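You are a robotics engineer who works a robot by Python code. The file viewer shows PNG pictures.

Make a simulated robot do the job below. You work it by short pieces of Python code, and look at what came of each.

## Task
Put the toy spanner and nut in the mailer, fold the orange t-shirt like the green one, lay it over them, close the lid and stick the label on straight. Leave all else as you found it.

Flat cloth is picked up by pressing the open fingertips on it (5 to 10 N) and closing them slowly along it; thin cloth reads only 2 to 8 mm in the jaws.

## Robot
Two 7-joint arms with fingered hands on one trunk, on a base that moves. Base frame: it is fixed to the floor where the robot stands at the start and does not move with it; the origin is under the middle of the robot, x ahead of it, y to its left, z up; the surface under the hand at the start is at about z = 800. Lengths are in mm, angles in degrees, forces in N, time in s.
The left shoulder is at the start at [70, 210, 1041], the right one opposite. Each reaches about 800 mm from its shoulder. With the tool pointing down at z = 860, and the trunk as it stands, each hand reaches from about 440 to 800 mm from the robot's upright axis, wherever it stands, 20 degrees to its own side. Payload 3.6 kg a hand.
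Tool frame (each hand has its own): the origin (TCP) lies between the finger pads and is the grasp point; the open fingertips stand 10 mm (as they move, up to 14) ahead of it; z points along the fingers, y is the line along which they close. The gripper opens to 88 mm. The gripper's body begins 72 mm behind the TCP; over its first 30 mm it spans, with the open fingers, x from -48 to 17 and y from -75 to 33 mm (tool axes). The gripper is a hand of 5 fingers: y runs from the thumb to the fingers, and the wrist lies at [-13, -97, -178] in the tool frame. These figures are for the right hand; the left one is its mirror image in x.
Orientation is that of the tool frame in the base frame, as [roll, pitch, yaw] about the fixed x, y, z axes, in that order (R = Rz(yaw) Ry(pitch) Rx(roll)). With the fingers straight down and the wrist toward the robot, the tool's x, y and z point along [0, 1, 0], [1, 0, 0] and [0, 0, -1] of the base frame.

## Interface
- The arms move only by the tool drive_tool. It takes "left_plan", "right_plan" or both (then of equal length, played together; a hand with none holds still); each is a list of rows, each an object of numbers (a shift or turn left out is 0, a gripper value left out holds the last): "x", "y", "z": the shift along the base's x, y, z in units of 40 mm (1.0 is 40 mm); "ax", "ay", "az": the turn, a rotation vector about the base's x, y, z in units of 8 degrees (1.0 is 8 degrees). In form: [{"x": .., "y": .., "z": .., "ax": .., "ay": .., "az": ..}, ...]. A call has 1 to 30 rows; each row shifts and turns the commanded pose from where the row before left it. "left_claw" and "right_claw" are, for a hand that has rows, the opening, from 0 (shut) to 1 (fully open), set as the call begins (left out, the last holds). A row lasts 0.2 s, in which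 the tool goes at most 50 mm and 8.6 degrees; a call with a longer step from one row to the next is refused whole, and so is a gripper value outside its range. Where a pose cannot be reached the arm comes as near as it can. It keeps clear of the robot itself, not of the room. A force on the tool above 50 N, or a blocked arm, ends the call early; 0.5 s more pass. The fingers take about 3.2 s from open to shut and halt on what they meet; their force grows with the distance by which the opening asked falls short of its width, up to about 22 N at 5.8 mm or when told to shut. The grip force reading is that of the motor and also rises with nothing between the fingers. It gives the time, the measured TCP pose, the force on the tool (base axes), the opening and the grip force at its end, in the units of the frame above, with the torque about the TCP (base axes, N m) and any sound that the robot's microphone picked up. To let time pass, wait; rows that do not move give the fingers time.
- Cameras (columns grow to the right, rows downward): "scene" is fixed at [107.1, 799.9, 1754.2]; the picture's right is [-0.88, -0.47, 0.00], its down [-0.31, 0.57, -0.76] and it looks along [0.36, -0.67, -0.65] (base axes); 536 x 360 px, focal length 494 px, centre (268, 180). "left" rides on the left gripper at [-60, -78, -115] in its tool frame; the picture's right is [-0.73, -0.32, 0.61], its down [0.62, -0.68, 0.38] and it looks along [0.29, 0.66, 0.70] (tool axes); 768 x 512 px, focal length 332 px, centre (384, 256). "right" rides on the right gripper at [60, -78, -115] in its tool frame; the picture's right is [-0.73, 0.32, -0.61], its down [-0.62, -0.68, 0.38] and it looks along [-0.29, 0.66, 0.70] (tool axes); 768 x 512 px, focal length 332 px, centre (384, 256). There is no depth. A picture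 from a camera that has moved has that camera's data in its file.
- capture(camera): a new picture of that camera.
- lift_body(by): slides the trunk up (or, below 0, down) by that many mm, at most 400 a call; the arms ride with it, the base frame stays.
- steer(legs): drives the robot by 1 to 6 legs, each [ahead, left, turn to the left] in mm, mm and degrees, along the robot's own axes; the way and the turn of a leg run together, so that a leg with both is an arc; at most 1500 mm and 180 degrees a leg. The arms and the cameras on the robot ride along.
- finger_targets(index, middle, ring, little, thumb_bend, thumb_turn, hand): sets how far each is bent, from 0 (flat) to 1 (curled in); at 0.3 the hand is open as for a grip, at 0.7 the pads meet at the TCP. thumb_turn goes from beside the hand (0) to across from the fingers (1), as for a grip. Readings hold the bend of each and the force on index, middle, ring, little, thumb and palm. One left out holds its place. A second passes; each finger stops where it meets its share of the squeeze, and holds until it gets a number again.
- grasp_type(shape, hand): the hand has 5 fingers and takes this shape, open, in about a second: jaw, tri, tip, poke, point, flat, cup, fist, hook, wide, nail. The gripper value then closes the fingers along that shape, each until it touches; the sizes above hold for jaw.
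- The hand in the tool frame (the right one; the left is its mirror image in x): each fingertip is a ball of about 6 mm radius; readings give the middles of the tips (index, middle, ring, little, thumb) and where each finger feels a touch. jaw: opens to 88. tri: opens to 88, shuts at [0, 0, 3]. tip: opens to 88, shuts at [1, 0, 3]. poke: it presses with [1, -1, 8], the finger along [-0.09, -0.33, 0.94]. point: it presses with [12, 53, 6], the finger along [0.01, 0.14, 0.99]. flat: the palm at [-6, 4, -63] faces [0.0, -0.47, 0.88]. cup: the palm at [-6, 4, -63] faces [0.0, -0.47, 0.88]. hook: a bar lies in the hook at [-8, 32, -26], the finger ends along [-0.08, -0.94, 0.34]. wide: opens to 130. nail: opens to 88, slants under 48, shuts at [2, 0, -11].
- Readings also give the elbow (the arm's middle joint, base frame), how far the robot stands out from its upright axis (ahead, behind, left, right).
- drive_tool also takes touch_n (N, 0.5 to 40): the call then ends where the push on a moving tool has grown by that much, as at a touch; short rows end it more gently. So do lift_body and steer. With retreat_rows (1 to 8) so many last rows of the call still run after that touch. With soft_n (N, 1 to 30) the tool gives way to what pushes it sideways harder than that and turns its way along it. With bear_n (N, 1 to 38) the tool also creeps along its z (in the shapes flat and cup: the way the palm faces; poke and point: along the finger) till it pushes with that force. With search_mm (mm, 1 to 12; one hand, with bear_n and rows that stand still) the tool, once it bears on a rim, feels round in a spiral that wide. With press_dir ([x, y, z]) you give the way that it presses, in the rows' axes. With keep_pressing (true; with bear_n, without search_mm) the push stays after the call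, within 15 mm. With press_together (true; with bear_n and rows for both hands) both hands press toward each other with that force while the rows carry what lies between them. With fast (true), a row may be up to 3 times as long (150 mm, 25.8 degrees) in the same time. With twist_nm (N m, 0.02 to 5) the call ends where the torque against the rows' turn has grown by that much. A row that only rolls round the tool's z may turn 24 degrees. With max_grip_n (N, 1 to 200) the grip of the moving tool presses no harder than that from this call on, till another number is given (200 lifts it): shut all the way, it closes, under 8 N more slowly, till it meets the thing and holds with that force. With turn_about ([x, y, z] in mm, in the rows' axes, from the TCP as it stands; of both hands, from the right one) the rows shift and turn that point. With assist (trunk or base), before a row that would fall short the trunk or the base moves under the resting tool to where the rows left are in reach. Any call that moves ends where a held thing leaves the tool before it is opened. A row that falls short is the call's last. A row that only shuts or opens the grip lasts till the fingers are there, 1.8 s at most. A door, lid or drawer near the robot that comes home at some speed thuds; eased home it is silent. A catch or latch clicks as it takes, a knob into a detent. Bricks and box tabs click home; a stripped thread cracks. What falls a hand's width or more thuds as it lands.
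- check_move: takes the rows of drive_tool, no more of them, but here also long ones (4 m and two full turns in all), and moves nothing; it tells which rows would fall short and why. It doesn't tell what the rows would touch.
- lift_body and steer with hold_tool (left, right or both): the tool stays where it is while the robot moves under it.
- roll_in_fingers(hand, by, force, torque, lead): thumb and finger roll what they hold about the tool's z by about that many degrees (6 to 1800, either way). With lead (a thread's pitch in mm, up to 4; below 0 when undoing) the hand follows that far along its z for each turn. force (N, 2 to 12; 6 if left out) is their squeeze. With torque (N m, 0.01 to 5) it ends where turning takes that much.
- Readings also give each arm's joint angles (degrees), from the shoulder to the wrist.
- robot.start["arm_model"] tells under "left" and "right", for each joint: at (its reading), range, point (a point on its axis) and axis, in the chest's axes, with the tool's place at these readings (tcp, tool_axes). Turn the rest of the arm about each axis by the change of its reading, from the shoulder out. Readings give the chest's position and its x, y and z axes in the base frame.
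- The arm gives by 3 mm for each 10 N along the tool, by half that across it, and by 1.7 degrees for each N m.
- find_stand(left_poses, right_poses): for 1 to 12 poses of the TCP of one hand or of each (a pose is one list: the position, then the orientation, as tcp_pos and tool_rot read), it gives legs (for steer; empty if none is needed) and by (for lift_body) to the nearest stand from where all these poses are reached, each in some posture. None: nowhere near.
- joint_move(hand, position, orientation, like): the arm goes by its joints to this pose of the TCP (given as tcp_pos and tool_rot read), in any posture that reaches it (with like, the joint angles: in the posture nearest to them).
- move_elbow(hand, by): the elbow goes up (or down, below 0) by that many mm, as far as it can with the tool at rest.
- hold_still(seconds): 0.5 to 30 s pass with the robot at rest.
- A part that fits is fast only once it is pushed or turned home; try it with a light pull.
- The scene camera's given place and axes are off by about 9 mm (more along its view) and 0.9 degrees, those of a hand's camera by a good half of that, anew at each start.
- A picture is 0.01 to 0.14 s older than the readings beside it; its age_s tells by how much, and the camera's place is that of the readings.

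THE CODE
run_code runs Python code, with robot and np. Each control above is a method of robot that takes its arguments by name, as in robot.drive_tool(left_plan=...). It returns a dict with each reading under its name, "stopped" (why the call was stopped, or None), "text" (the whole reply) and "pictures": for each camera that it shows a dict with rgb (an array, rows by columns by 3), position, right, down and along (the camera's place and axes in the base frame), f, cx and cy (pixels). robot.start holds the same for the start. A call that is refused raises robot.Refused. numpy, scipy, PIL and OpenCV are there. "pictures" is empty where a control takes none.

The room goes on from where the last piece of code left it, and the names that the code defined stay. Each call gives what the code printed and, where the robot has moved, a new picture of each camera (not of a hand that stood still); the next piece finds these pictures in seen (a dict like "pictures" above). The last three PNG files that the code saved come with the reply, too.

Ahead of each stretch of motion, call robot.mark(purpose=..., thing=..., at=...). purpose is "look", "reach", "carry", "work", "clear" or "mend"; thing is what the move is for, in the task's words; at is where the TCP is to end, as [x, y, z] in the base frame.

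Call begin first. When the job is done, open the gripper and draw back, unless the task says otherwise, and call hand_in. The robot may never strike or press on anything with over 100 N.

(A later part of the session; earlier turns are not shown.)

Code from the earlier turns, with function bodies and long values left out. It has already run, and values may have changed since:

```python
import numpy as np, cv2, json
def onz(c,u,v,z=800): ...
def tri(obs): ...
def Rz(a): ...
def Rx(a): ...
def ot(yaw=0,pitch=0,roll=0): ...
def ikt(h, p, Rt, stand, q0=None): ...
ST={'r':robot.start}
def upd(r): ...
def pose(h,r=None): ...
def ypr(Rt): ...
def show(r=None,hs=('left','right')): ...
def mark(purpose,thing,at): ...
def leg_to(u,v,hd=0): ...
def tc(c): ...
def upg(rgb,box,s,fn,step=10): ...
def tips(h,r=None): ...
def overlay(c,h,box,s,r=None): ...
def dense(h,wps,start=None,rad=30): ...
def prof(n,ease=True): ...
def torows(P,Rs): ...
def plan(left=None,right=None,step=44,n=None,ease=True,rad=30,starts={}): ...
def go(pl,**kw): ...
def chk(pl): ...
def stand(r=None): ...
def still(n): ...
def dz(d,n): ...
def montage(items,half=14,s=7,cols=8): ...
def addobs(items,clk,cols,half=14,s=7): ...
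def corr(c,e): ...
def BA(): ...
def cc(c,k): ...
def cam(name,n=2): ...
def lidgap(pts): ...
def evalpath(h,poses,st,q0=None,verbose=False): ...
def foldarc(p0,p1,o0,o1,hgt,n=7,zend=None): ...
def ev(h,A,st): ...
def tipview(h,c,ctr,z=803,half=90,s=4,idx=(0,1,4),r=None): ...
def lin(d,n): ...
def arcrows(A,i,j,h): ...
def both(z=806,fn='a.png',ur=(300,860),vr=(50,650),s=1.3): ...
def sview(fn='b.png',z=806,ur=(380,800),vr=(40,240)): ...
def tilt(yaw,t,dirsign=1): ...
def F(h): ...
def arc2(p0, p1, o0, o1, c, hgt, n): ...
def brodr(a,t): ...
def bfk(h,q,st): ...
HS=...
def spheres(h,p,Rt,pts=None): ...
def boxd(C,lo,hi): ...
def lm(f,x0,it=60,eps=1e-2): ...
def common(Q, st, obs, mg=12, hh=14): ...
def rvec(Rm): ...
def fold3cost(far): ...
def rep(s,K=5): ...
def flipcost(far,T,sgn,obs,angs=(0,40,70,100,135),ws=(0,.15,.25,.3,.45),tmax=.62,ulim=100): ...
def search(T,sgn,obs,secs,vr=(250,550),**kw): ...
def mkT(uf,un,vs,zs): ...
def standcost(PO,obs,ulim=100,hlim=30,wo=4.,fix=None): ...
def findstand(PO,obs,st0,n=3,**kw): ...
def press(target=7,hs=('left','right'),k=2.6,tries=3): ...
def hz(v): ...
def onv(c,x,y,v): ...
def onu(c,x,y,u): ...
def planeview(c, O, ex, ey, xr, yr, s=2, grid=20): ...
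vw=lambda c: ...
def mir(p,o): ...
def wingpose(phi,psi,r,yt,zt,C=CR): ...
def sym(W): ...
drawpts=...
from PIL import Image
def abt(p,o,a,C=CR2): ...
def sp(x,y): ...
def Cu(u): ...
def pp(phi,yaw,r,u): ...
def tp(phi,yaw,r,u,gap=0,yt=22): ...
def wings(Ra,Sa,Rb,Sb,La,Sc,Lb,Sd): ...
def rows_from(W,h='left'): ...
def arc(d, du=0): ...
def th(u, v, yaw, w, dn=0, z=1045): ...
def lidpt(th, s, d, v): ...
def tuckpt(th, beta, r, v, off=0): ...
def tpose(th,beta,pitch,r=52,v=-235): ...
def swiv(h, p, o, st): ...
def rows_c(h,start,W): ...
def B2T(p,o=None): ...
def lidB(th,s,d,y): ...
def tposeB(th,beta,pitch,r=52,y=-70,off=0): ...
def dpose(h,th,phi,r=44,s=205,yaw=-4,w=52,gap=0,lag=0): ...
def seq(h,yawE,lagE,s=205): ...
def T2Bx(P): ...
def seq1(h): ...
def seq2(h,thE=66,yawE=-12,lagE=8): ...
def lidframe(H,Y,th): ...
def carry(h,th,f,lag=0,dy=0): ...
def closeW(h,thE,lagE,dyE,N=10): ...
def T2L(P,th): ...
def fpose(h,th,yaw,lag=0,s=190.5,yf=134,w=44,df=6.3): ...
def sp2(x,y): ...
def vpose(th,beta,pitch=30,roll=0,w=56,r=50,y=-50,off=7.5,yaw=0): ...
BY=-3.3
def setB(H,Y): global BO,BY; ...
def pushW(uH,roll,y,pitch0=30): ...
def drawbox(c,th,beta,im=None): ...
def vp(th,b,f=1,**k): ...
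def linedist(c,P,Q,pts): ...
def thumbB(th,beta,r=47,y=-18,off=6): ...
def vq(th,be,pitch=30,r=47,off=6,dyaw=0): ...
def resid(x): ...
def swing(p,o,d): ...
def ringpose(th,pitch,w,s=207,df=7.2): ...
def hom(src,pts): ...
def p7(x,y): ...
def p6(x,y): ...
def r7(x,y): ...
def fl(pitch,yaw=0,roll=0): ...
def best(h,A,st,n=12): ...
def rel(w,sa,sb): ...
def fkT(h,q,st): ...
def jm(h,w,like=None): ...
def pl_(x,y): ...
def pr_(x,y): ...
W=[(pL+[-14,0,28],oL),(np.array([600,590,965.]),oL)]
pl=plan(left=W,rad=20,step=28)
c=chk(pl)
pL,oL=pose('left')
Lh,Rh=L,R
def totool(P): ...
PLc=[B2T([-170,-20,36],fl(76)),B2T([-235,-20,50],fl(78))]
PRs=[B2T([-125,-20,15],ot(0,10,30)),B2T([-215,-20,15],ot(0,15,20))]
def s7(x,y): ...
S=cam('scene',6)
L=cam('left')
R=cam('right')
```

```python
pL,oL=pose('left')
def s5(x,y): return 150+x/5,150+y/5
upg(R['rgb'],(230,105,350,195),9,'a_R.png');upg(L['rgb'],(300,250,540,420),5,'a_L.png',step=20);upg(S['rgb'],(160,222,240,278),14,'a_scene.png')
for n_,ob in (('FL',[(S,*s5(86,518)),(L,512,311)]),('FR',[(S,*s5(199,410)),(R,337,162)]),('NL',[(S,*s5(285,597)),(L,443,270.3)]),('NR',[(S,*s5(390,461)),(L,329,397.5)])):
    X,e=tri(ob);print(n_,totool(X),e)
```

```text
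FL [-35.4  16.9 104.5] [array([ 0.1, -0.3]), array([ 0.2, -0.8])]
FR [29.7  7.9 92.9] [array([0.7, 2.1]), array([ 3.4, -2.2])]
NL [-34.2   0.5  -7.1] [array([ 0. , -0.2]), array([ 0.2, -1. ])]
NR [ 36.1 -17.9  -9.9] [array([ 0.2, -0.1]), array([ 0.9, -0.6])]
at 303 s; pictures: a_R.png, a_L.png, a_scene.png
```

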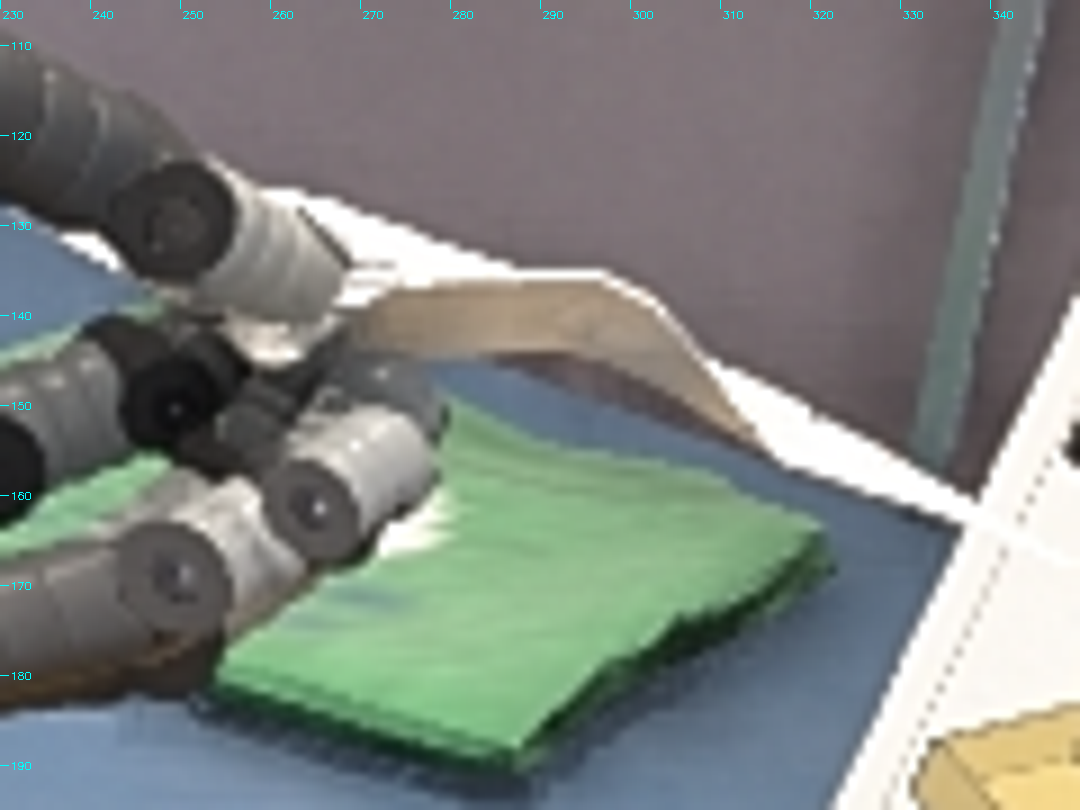

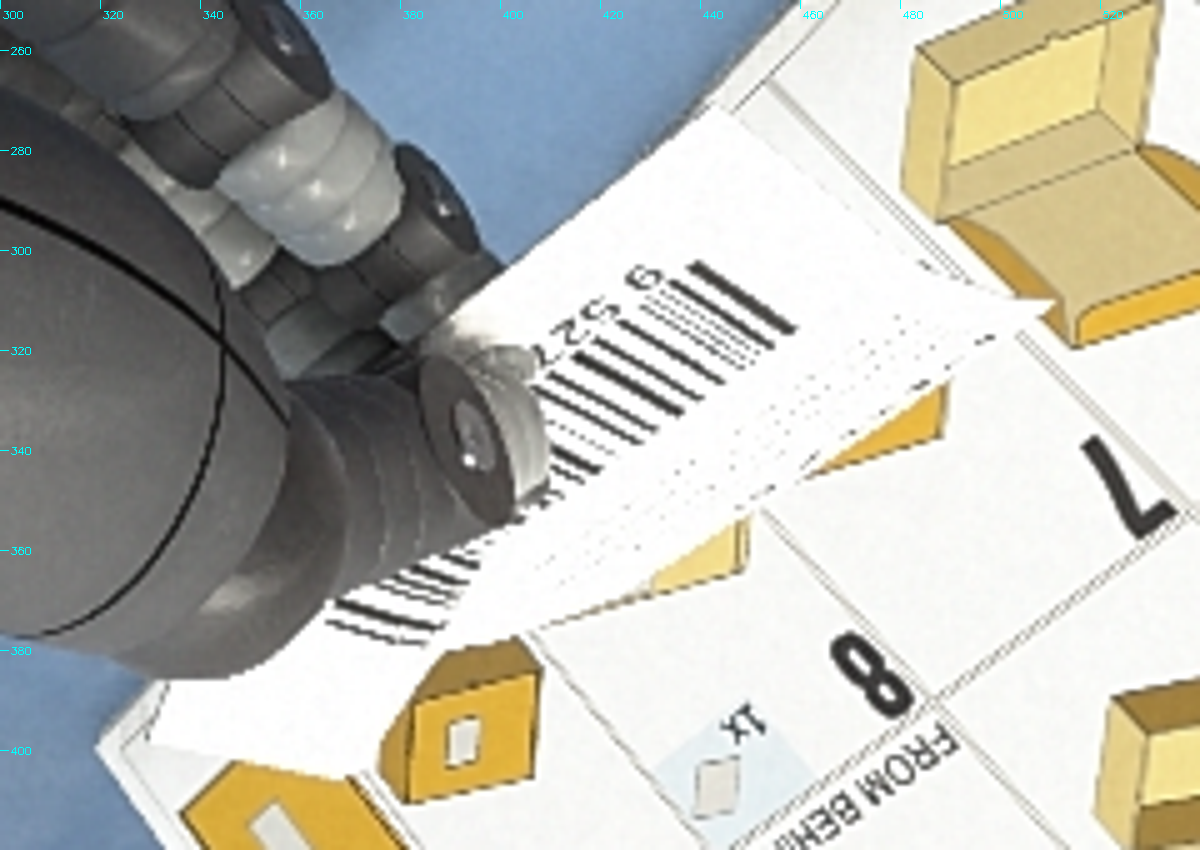

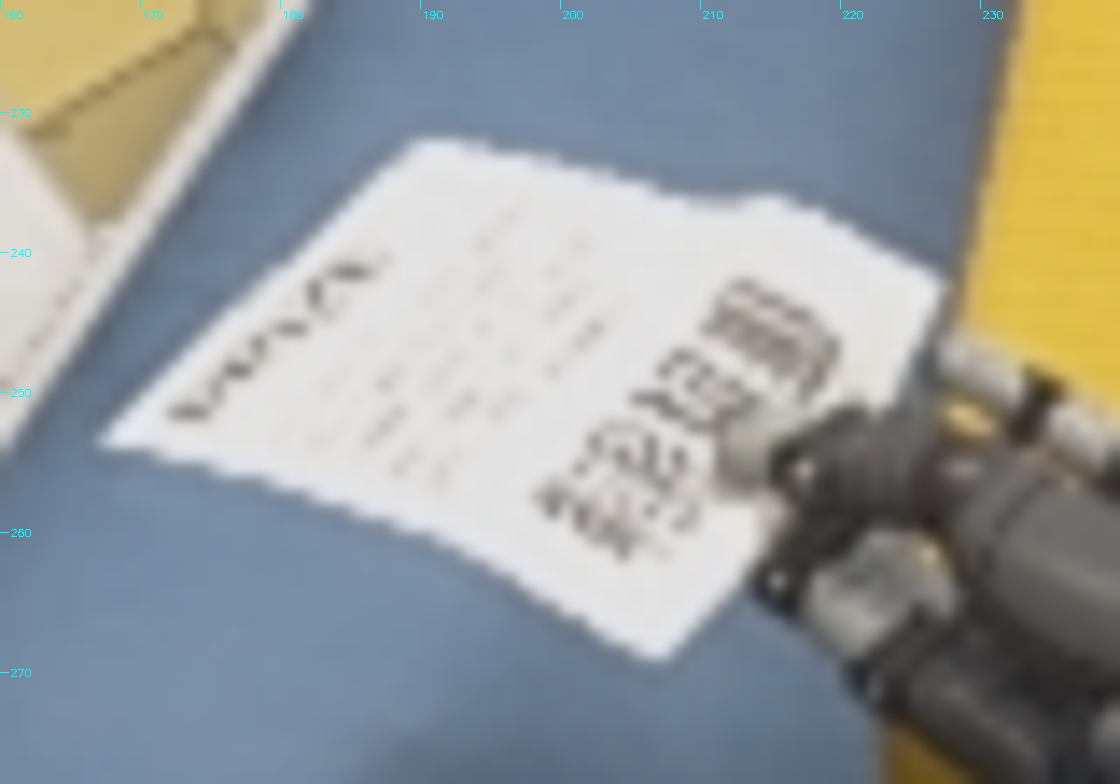

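```python
def cammove(c,ca,cb):
    A=np.array([ca['right'],ca['down'],ca['along']]).T;B=np.array([cb['right'],cb['down'],cb['along']]).T;Q=B@A.T
    d=dict(c);d['position']=np.array(cb['position'])+Q@(np.array(c['position'])-ca['position'])
    for k in ('right','down','along'):d[k]=Q@np.array(c[k])
    return d
Rm=cammove(Rh,Lh,L)
def s14(x,y): return 160+x/14,222+y/14
LC={}
for n_,ob in (('FL',[(S,*s14(90,443)),(L,512,311)]),('FR',[(S,*s14(417,137)),(Rm,351.5,168.5)]),('NL',[(S,*s14(662,666)),(L,443,270.3)]),('NR',[(S,*s14(952,284)),(L,329,397.5)])):
    X,e=tri(ob);LC[n_]=totool(X);print(n_,LC[n_],e)
print(np.linalg.norm(LC['FL']-LC['FR']),np.linalg.norm(LC['FL']-LC['NL']),np.linalg.norm(LC['FR']-LC['NR']))
```

```text
FL [-35.3  18.1 106.9] [array([ 0.1, -0.4]), array([ 0.3, -1.1])]
FR [ 39.9  15.4 105. ] [array([-0.1, -0.2]), array([-0.2,  0.1])]
NL [-34.5  -0.2  -8.2] [array([ 0. , -0.3]), array([ 0.2, -1.3])]
NR [ 35.8 -18.  -10.1] [array([ 0.2, -0.1]), array([ 1. , -0.6])]
75.26105189920416 116.55331924602464 119.92400087349867
at 303 s; pictures: none, as the robot has not moved
```

```python
setB([445.5,-146.3,880],2.75)
FM=(LC['FL']+LC['FR'])/2
def lay(h,pitch=76,dx=0,yaw=0.5,dy=0):
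    o=fl(pitch,yaw)@Rz(0);o=Rz(yaw)@Rx(-1.5)@fl(pitch)
    return B2T(np.array([58+dx,-20+dy,h])-o@FM,o)
HL=lay(14);print(HL[0],[T2Bx(HL[0]+HL[1]@LC[k]) for k in LC])
HR=B2T([48,-88,45],ot(55,10,8))
pR,oR=pose('right')
Wl=[(np.array([470,-70,962.]),fl(82,-10)),HL];Wr=[(np.array([430,-235,970.]),ot(25,14,18)),HR]
pl=plan(left=Wl,right=Wr,rad=40);print(len(pl['left_plan']));c=chk(pl)
def gaps(ps,lab=True):
    ql=np.array(ST['r']['left_joint angles'],float);qr=np.array(ST['r']['right_joint angles'],float);st=stand();out=[]
    for k in range(len(ps['left'][0])):
        SPH={}
        for h in ('left','right'):
            p,o=ps[h][0][k],ps[h][1][k];q,e=ikt(h,p,o,st,ql if h=='left' else qr)
            if h=='left':ql=q
            else:qr=q
            SPH[h]=spheres(h,p,o,fkT(h,q,st)[2])
        (Ca,ra),(Cb,rb)=SPH['left'],SPH['right']
        g=(np.linalg.norm(Ca[:,None]-Cb[None],axis=-1)-ra[:,None]-rb[None]).min()
        Pl=ps['left'][0][k]+np.array([LC['FL'],LC['FR'],FM,(LC['FR']+LC['NR'])/2])@ps['left'][1][k].T
        gl=(np.linalg.norm(Pl[:,None]-Cb[None],axis=-1)-rb[None]).min()
        out.append((int(g),int(gl),int((Ca[:,2]-ra).min()-880),int((Cb[:,2]-rb).min()-880)))
    return out
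print(gaps(ST['ps']));print(HS)
```

```text
[ 405.6 -165.7  935.8] [array([58.3, 17.5, 11.5]), array([ 57.7, -57.5,  16.5]), array([-49. ,  17. ,  57.1]), array([-45.9, -52.8,  76.7])]
10
check: ['right hand would fall short: row 10 (row 10: the arm is stretched; short by 6.0 mm and 2.0 degrees; the last pose is in reach with the trunk moved by -100.0 mm; with assist the robot looks for a place from which the rows are in reach)']
[(177, 228, 42, 79), (172, 219, 42, 99), (165, 200, 41, 97), (157, 177, 41, 96), (151, 158, 41, 94), (135, 132, 41, 89), (113, 96, 38, 80), (100, 64, 32, 71), (92, 45, 26, 62), (73, 48, 21, 55), (58, 48, 18, 52)]
[[   3.   33.  -25.   11.]
 [   6.   30.  -62.   14.]
 [ -12.   30.  -62.   14.]
 [ -33.   24.  -66.   15.]
 [ -20.   10.  -42.   19.]
 [ -12.   -5.  -85.   33.]
 [ -12.  -35. -108.   35.]
 [   0.  -35.  -25.   11.]
 [   3.  -48.  -60.   16.]
 [ -13.  -62. -132.   43.]
 [ -13.  -97. -178.   50.]
 [  62.  -80. -117.   24.]]
at 303 s; pictures: scene
```

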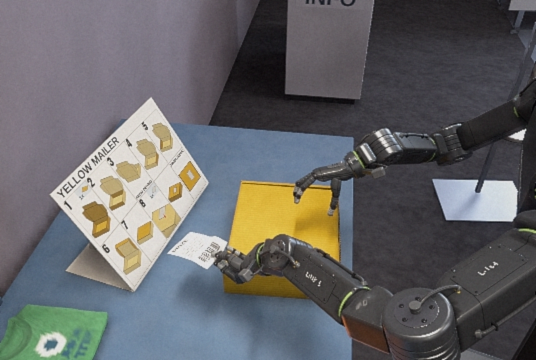

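```python
def lay(h,pitch=72,dx=0,yaw=0.5,dy=0,roll=1.8):
    o=Rz(yaw)@Rx(roll)@fl(pitch)
    return B2T(np.array([58+dx,-20+dy,h])-o@FM,o)
HL=lay(14);print(HL[0],[T2Bx(HL[0]+HL[1]@LC[k]) for k in LC])
LL=lay(-16,dx=-8)
for yaw,pitch,roll in ((35,5,8),(45,5,8),(30,0,15),(40,10,15),(25,0,25)):
    o=ot(yaw,pitch,roll);HR=B2T([44,-80,45],o);PN=B2T([42,-16,11],o)
    pl=plan(left=[(np.array([470,-70,965.]),fl(80,-10)),HL,LL],right=[(np.array([430,-235,970.]),ot(yaw*.5,12,20)),HR,PN],rad=20,n=14);print(yaw,pitch,roll);c=chk(pl)
    print(gaps(ST['ps'])[-4:])
```

```text
[ 408.9 -168.2  942.7] [array([58.2, 17.6, 13.6]), array([ 57.8, -57.6,  14.4]), array([-45.6,  14.3,  66.6]), array([-41.3, -56.5,  81.9])]
35 5 8
check: ['every row is in reach']
[(36, 33, 31, 48), (11, 3, 22, 35), (3, 6, 6, 26), (4, 15, -1, 21)]
45 5 8
check: ['every row is in reach']
[(54, 37, 31, 51), (30, 12, 22, 37), (16, 8, 6, 26), (10, 15, -1, 21)]
30 0 15
check: ['every row is in reach']
[(47, 30, 31, 50), (23, 3, 22, 37), (15, 9, 6, 28), (10, 17, -1, 24)]
40 10 15
check: ['every row is in reach']
[(59, 36, 31, 44), (34, 9, 22, 31), (21, 4, 6, 22), (17, 11, -1, 17)]
25 0 25
check: ['every row is in reach']
[(62, 30, 31, 47), (29, 3, 22, 35), (15, 7, 6, 25), (10, 16, -1, 21)]
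at 303 s; pictures: scene
```

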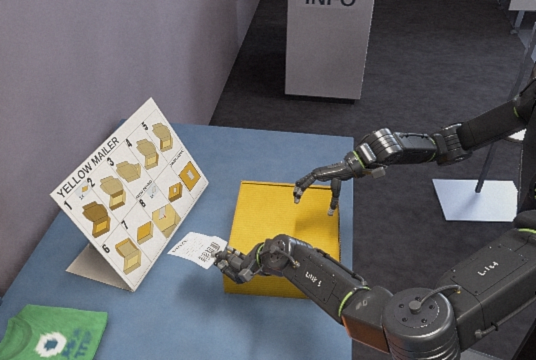

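```python
oP=ot(40,8,28);HR=B2T([52,-78,50],oP);PN=B2T(np.array([42,-22,6.5])-oP@np.array([-23,7,0]),oP)
Wl=[(np.array([470,-70,965.]),fl(80,-10)),HL];Wr=[(np.array([430,-235,970.]),ot(20,12,28)),HR]
c=chk(plan(left=Wl+[LL],right=Wr+[PN],rad=20,n=14));print(gaps(ST['ps'])[-4:])
pl=plan(left=Wl,right=Wr,rad=40,step=38);print(len(pl['left_plan']))
mark('carry','the label',HL[0])
if 'every row' in c['text']: r=go(pl,right_claw=0.04)
S=cam('scene',6);L=cam('left');R=cam('right')
tgt=[B2T([x,y,0]) for x,y in ((58,18.5),(58,-58.5),(-58,-58.5),(-58,18.5),(58,18.5))]
Image.fromarray(drawpts(L,tgt)).save('a_L.png');Image.fromarray(drawpts(R,tgt)).save('a_R.png')
upg(S['rgb'],(210,160,350,310),7,'a_scene.png');
```

```text
check: ['right hand would fall short: row 10, 11 (row 10: the arm is stretched; short by 14.0 mm and 4.0 degrees; the last pose is in reach with the trunk moved by -50.0 mm; with assist the robot looks for a place from which the rows are in reach)']
[(66, 37, 31, 47), (30, 7, 22, 35), (19, 0, 6, 26), (16, 8, -1, 22)]
10
at 303 s; pictures: scene, a_L.png, a_R.png, a_scene.png
```

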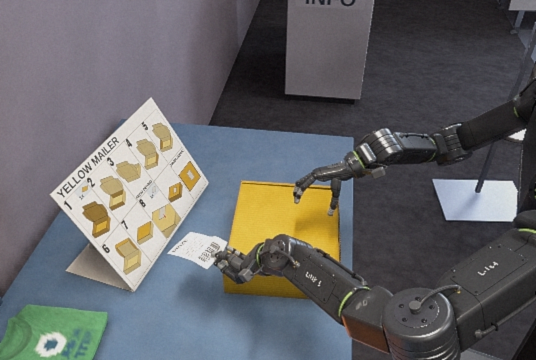

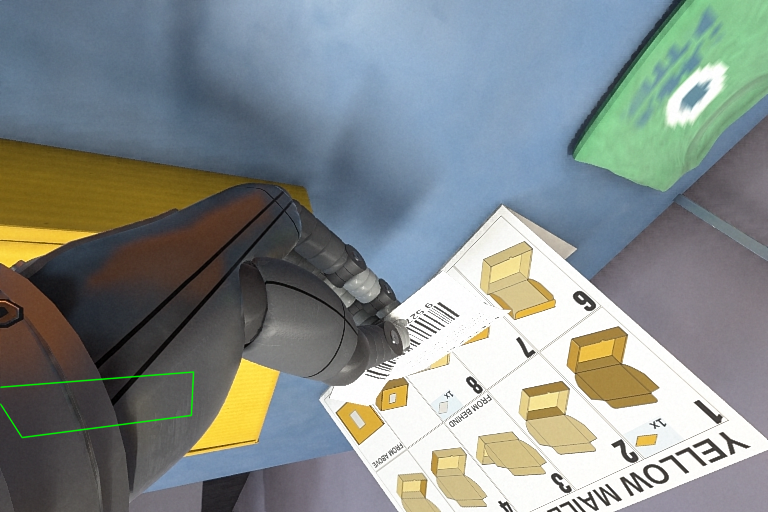

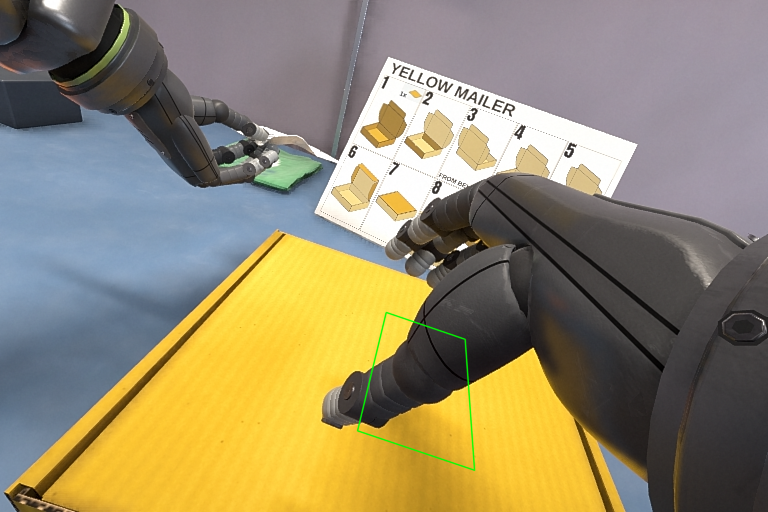

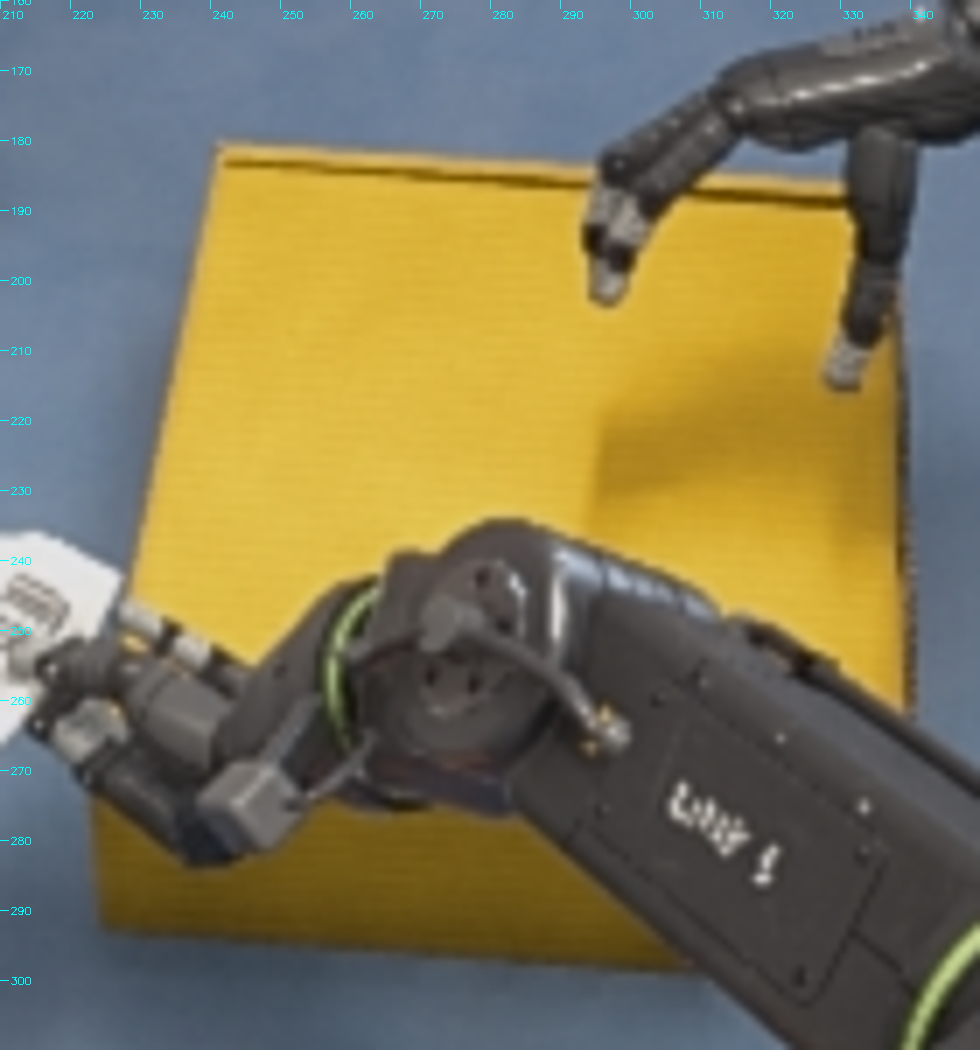

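```python
for yaw,pitch,roll in ((30,14,35),(40,16,22),(20,10,42),(50,20,15),(10,5,45)):
    oP=ot(yaw,pitch,roll);HR=B2T([36,-72,48],oP);PN=B2T(np.array([44,-28,6.5])-oP@np.array([-23,7,0]),oP)
    Wr=[(np.array([430,-235,970.]),ot(yaw*.5,15,28)),HR]
    print(yaw,pitch,roll,'tips z',(np.array([[5,7,3],[-9,7,3],[-23,7,0],[-36,9,-10],[0,-8,3]])@oP.T)[:,2]);c=chk(plan(left=Wl+[LL],right=Wr+[PN],rad=20,n=14));print(gaps(ST['ps'])[-4:])
```

```text
30 14 35 tips z [  2.1  -5.7 -11.1  -9.9  -4.3]
check: ['every row is in reach']
[(76, 39, 31, 43), (48, 8, 22, 31), (39, -4, 6, 22), (36, 2, -1, 18)]
40 16 22 tips z [ 1.1 -4.  -6.4 -1.6 -4.9]
check: ['every row is in reach']
[(67, 33, 31, 44), (36, 9, 22, 30), (25, -6, 6, 19), (22, 0, -1, 14)]
20 10 42 tips z [  2.3  -6.9 -13.9 -14.8  -3.6]
check: ['every row is in reach']
[(72, 41, 31, 44), (49, 5, 22, 33), (41, 0, 6, 24), (37, 8, -1, 20)]
50 20 15 tips z [ 0.9 -2.5 -3.2  3.4 -5.5]
check: ['every row is in reach']
[(79, 32, 31, 46), (46, 18, 22, 29), (30, -3, 6, 15), (23, -8, -1, 9)]
10 5 45 tips z [  2.   -7.8 -15.6 -17.5  -2.8]
check: ['every row is in reach']
[(67, 37, 31, 41), (45, 2, 22, 31), (37, 6, 6, 23), (35, 16, -1, 19)]
at 303 s; pictures: scene
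```

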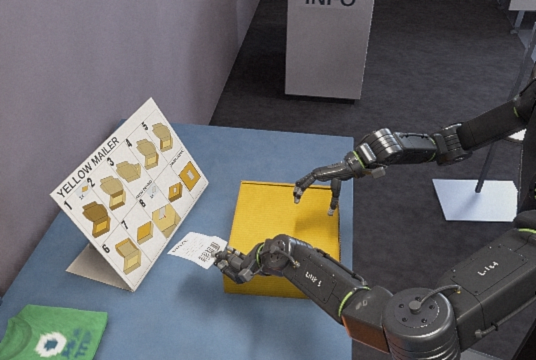

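```python
oP=ot(20,10,40);HR=B2T([36,-85,52],oP);PN=B2T(np.array([44,-20,6.5])-oP@np.array([-23,7,0]),oP)
Wr=[(np.array([430,-240,970.]),ot(10,14,33)),HR]
c=chk(plan(left=Wl+[LL],right=Wr+[PN],rad=20,n=14));print(gaps(ST['ps'])[-4:])
pl=plan(left=Wl,right=Wr,rad=40,step=38);print(len(pl['left_plan']))
mark('carry','the label',HL[0])
if 'every row' in c['text']:
    r=go(pl,right_claw=0.04)
    S=cam('scene',6);L=cam('left');R=cam('right')
    Image.fromarray(drawpts(L,tgt)).save('a_L.png');Image.fromarray(drawpts(R,tgt)).save('a_R.png')
    upg(S['rgb'],(210,160,350,310),7,'a_scene.png');
```

```text
check: ['every row is in reach']
[(65, 34, 31, 41), (39, -1, 22, 32), (30, 6, 6, 24), (27, 15, -1, 21)]
10
t 306.3 stopped: None stand [-139.9  -65.   -15.3 1223.8] []
  left [ 409.2 -168.9  943.2] ypr [177.7 -72.1  -5.9] F [ 0.4 -0.6  0.7] w 0.0 gf 8.8 jaw ff [4.7, 2.2, 0.1, 0.0, 6.6, 0.0] q [  88.   12. -111.   95.   51.  -81.  -68.] el [ 283.1   78.9 1200. ]
  right [ 484.9 -229.8  932. ] ypr [22.7 10.  40. ] F [0.7 0.7 0.6] w 1.9 gf 0.0 jaw ff [0.0, 0.0, 0.0, 0.0, 0.0, 0.0] q [ 61.   7. -44.  32.  99. -60. -31.] el [ 132.5 -372.8 1093. ]
  >> ["left joints allow a turn about the tool's z of: [50.0, -200.0]", "right joints allow a turn about the tool's z of: [90.0, 0.0]"]
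at 306 s; pictures: scene, right, left, a_L.png, a_R.png, a_scene.png
```

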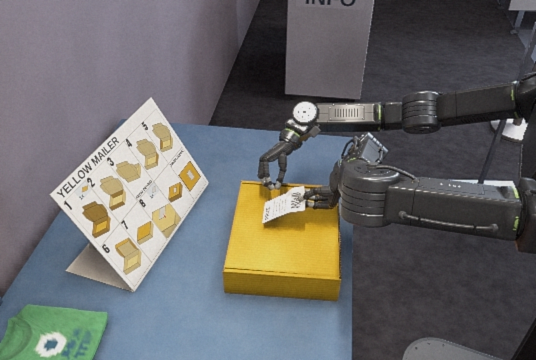

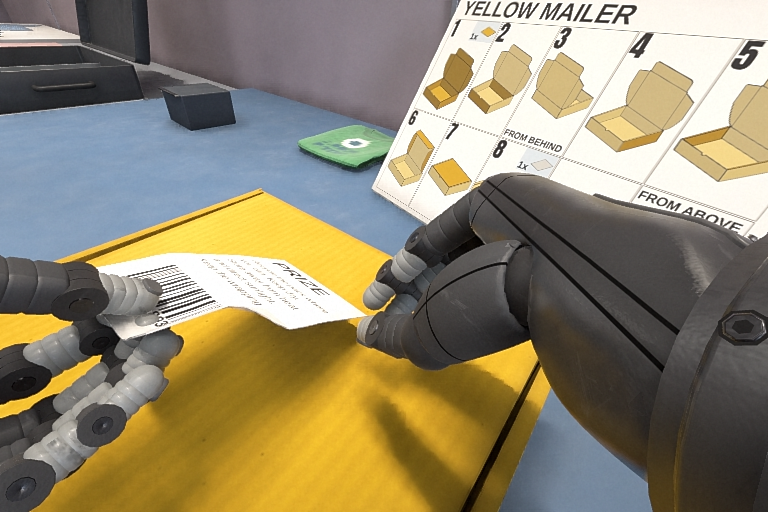

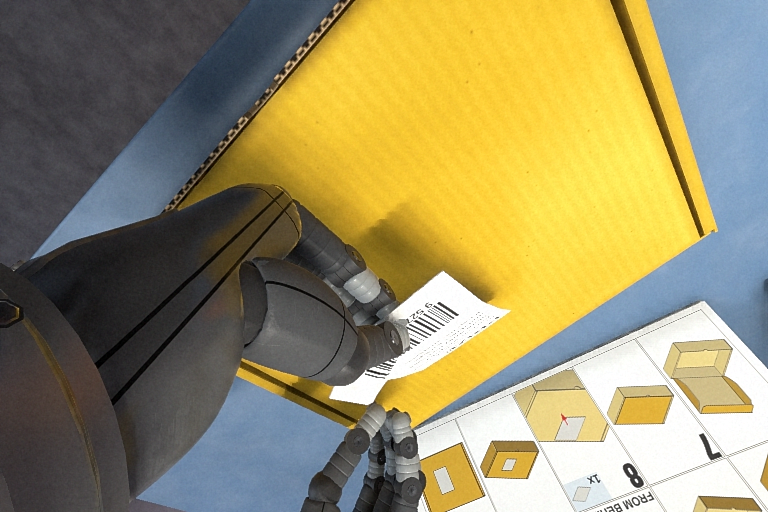

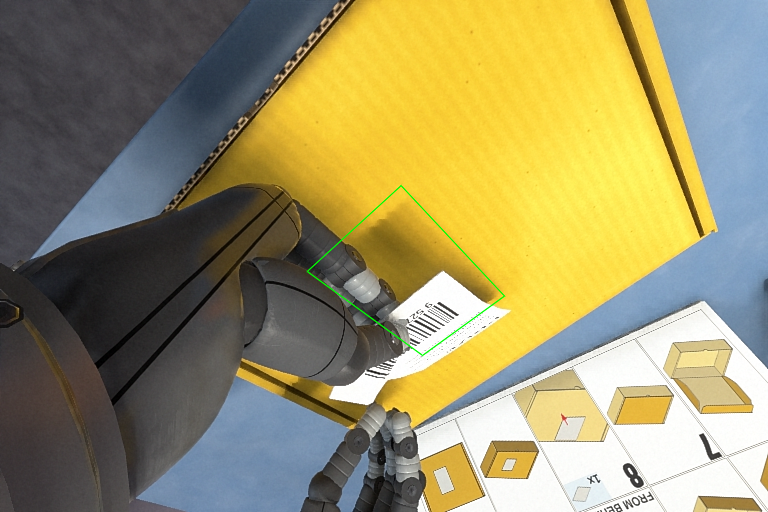

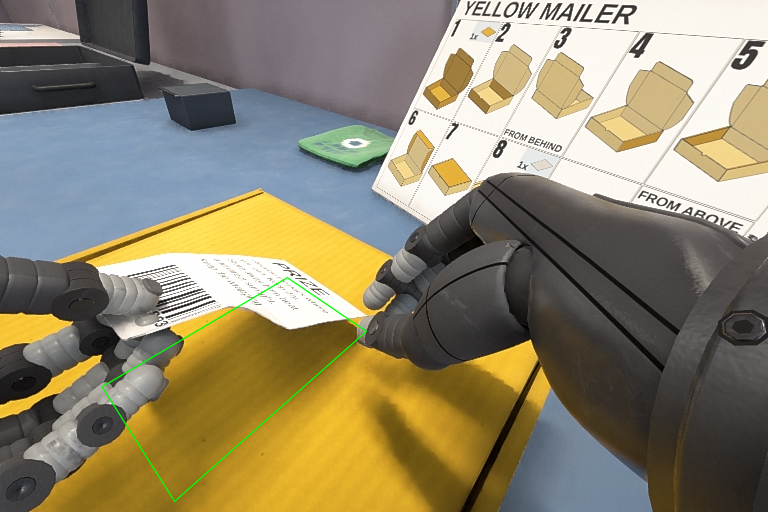

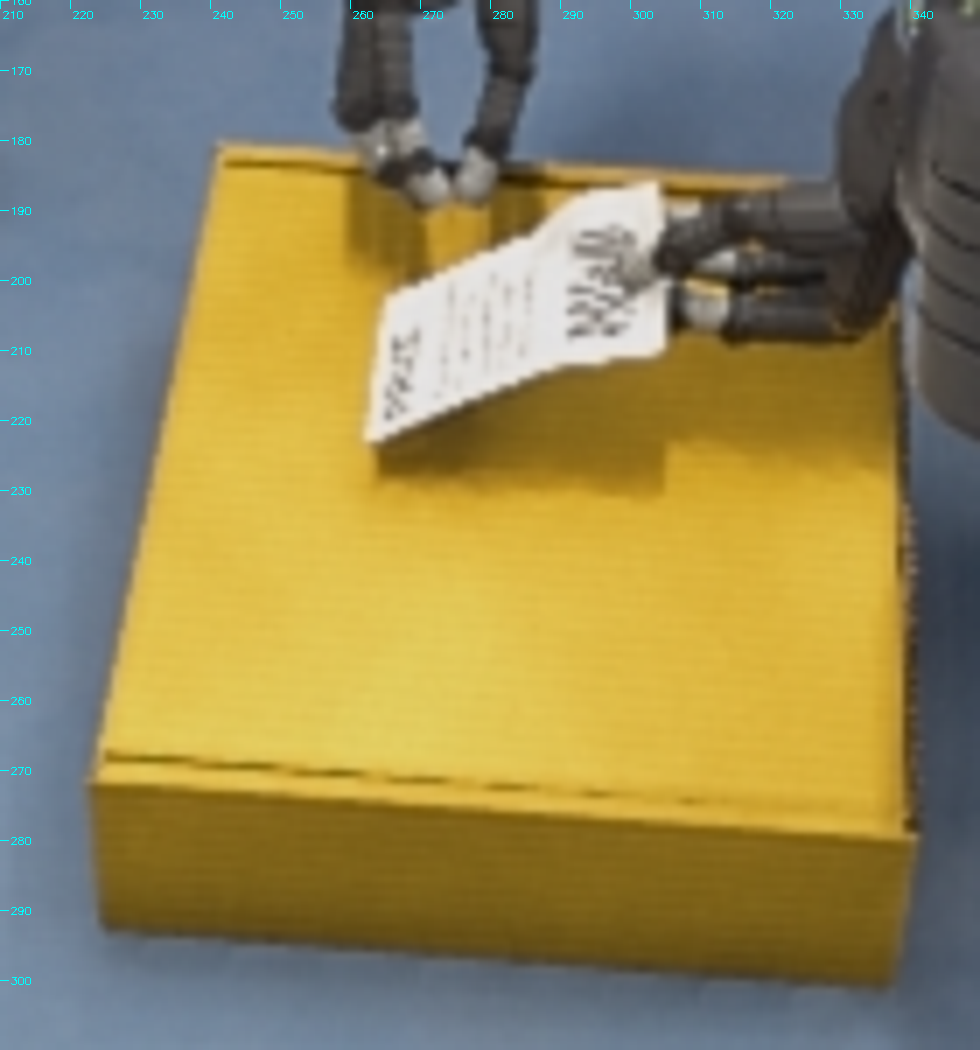

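```python
upg(R['rgb'],(220,170,420,350),6,'a_R.png');upg(L['rgb'],(400,250,540,400),7,'a_L.png');upg(S['rgb'],(255,180,315,230),16,'a_scene.png',step=5)
print('box from left cam: rear-left corner',T2Bx(onz(L,717,231,879)),'rear edge',[T2Bx(onz(L,x,y,880)) for x,y in ((700,240),(560,333),(415,427))])
print('left wall outer',[T2Bx(onz(L,x,y,879)) for x,y in ((646,0),(681,115),(716,229))],'front',[T2Bx(onz(L,x,y,879)) for x,y in ((348,0),(260,100),(168,210))])
```

```text
box from left cam: rear-left corner [130.8 159.1  -1. ] rear edge [array([127.2, 146.5,   0. ]), array([128.3,  30.6,   0. ]), array([ 126.9, -122.6,    0. ])]
left wall outer [array([-43.4, 159.8,  -1. ]), array([ 25.1, 159.4,  -1. ]), array([128.2, 158.9,  -1. ])] front [array([-135.1,   54.9,   -1. ]), array([-135.9,   -1.9,   -1. ]), array([-135.3,  -77.8,   -1. ])]
at 306 s; pictures: a_R.png, a_L.png, a_scene.png
```

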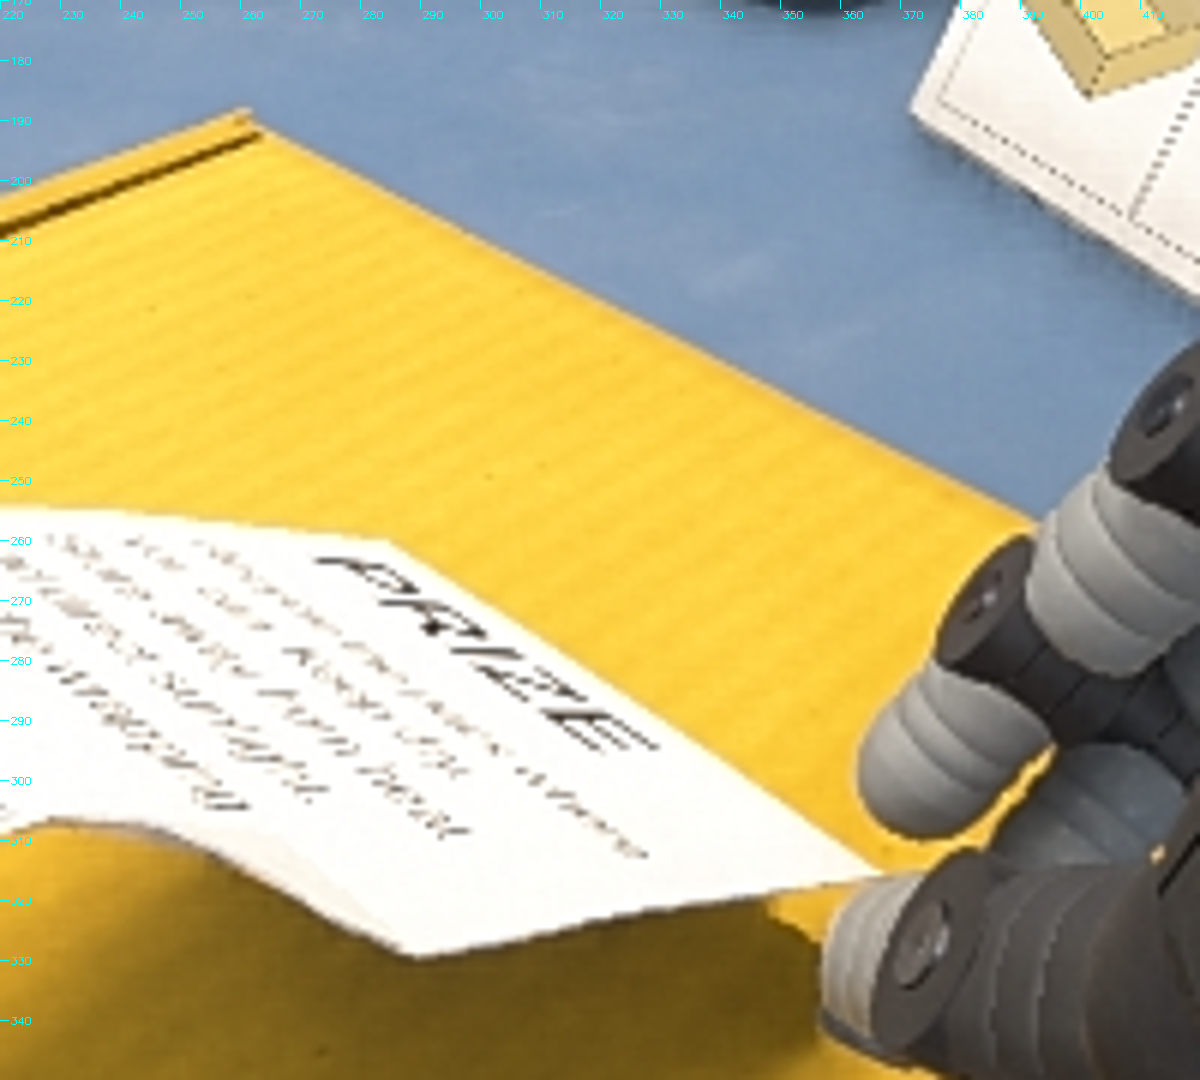

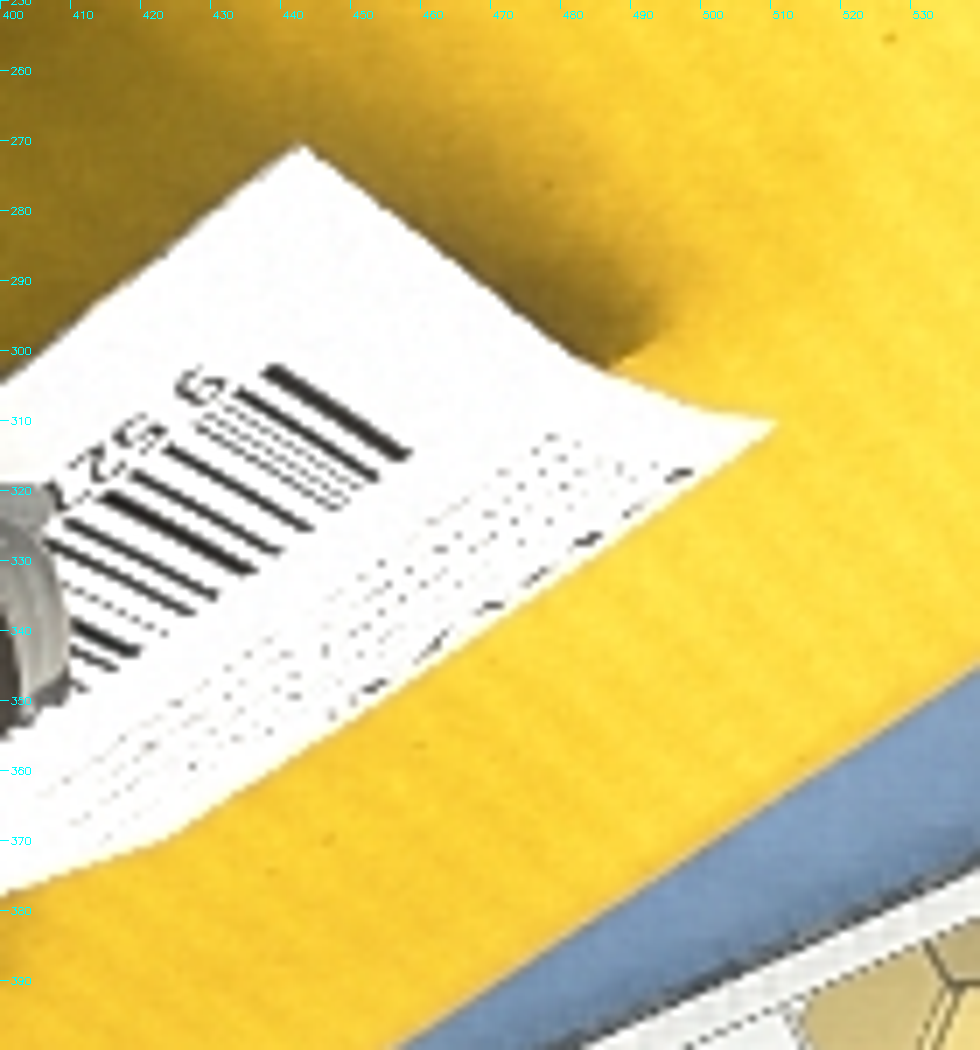

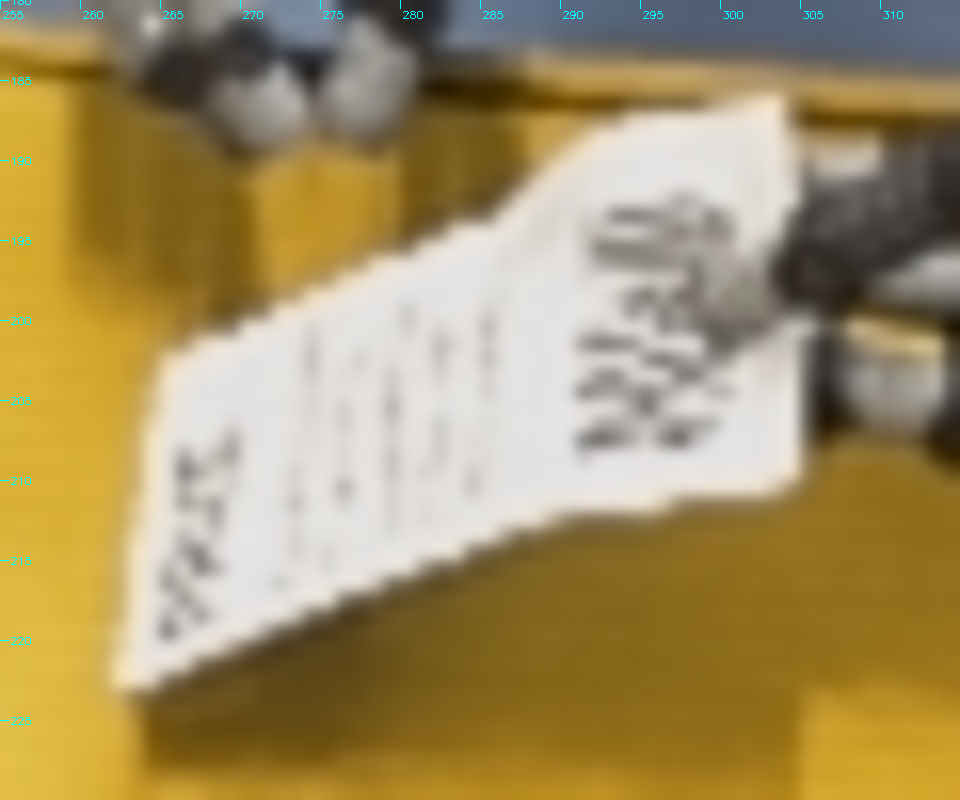

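```python
def r6(x,y): return 220+x/6,170+y/6
def l7(x,y): return 400+x/7,250+y/7
def s16(x,y): return 255+x/16,180+y/16
for n_,ob in (('FL',[(R,*r6(388,541)),(L,*l7(778,422)),(S,*s16(108,697))]),('FR',[(R,*r6(885,874)),(L,*l7(165,840)),(S,*s16(160,357))]),('FR2',[(R,*r6(885,874)),(S,*s16(160,357))]),('NL',[(L,*l7(302,144)),(S,*s16(805,492))]),('NR',[(L,329.5,398),(S,*s16(785,92))]),('Rkink',[(R,*r6(417,957)),(S,*s16(490,222))])):
    X,e=tri(ob);print(n_,T2Bx(X),e)
print('rear edge by right cam',[T2Bx(onz(R,*r6(x,y),880)) for x,y in ((255,124),(640,322),(1035,524))])
print('rear edge by left cam',[T2Bx(onz(L,*l7(x,y),880)) for x,y in ((390,1049),(979,668))])
```

```text
FL [57.4 17.4 15.7] [array([0.3, 1.6]), array([2. , 0.6]), array([ 0.2, -0.1])]
FR [ 56.8 -59.9  14.6] [array([-0. ,  1.6]), array([1.3, 0.9]), array([0.1, 0. ])]
FR2 [ 57.2 -59.5  15.2] [array([-0.2,  0.1]), array([-0.1, -0. ])]
NL [-45.1  13.8  65.4] [array([-0.2, -2.3]), array([-0.3, -0.4])]
NR [-39.5 -59.1  79.7] [array([ 0.4, -1. ]), array([-0. , -0.2])]
Rkink [  4.9 -59.4  48.3] [array([ 0.4, -0.3]), array([0.1, 0. ])]
rear edge by right cam [array([130.9, 152.5,   0. ]), array([130.7,  53.8,   0. ]), array([130.8, -23.3,   0. ])]
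rear edge by left cam [array([126.5, -74.7,   0. ]), array([127.5,  12. ,   0. ])]
at 306 s; pictures: none, as the robot has not moved
```

```python
pL,oL=pose('left');Qb=Rz(BY)
W=[(pL+Qb@[0,0.8,-8],oL),(pL+Qb@[0,1,-15],oL),(pL+Qb@[-3,1,-22],oL),(pL+Qb@[-6.5,1,-28],oL)]
pl=rows_from(dict(left=W));c=chk(pl)
mark('carry','the label',W[-1][0])
if 'every row' in c['text']: r=go(pl,touch_n=4)
S=cam('scene',6);L=cam('left');R=cam('right')
upg(drawpts(R,tgt),(0,170,460,512),3,'a_R.png',step=20);upg(drawpts(L,tgt),(300,200,560,420),4,'a_L.png',step=20);upg(S['rgb'],(245,175,335,245),11,'a_scene.png',step=5)
```

```text
check: ['every row is in reach']
t 308.1 stopped: None stand [-139.8  -65.1  -15.3 1222.8] []
  left [ 402.5 -168.5  915.6] ypr [177.6 -72.1  -5.9] F [0.2 0.  0.5] w 0.0 gf 9.1 jaw ff [4.7, 2.2, 0.0, 0.0, 6.6, 0.1] q [  90.    9. -119.   94.   52.  -75.  -62.] el [ 281.    61.6 1207. ]
  >> ["left joints allow a turn about the tool's z of: [50.0, -200.0]"]
at 308 s; pictures: scene, left, a_R.png, a_L.png, a_scene.png
```

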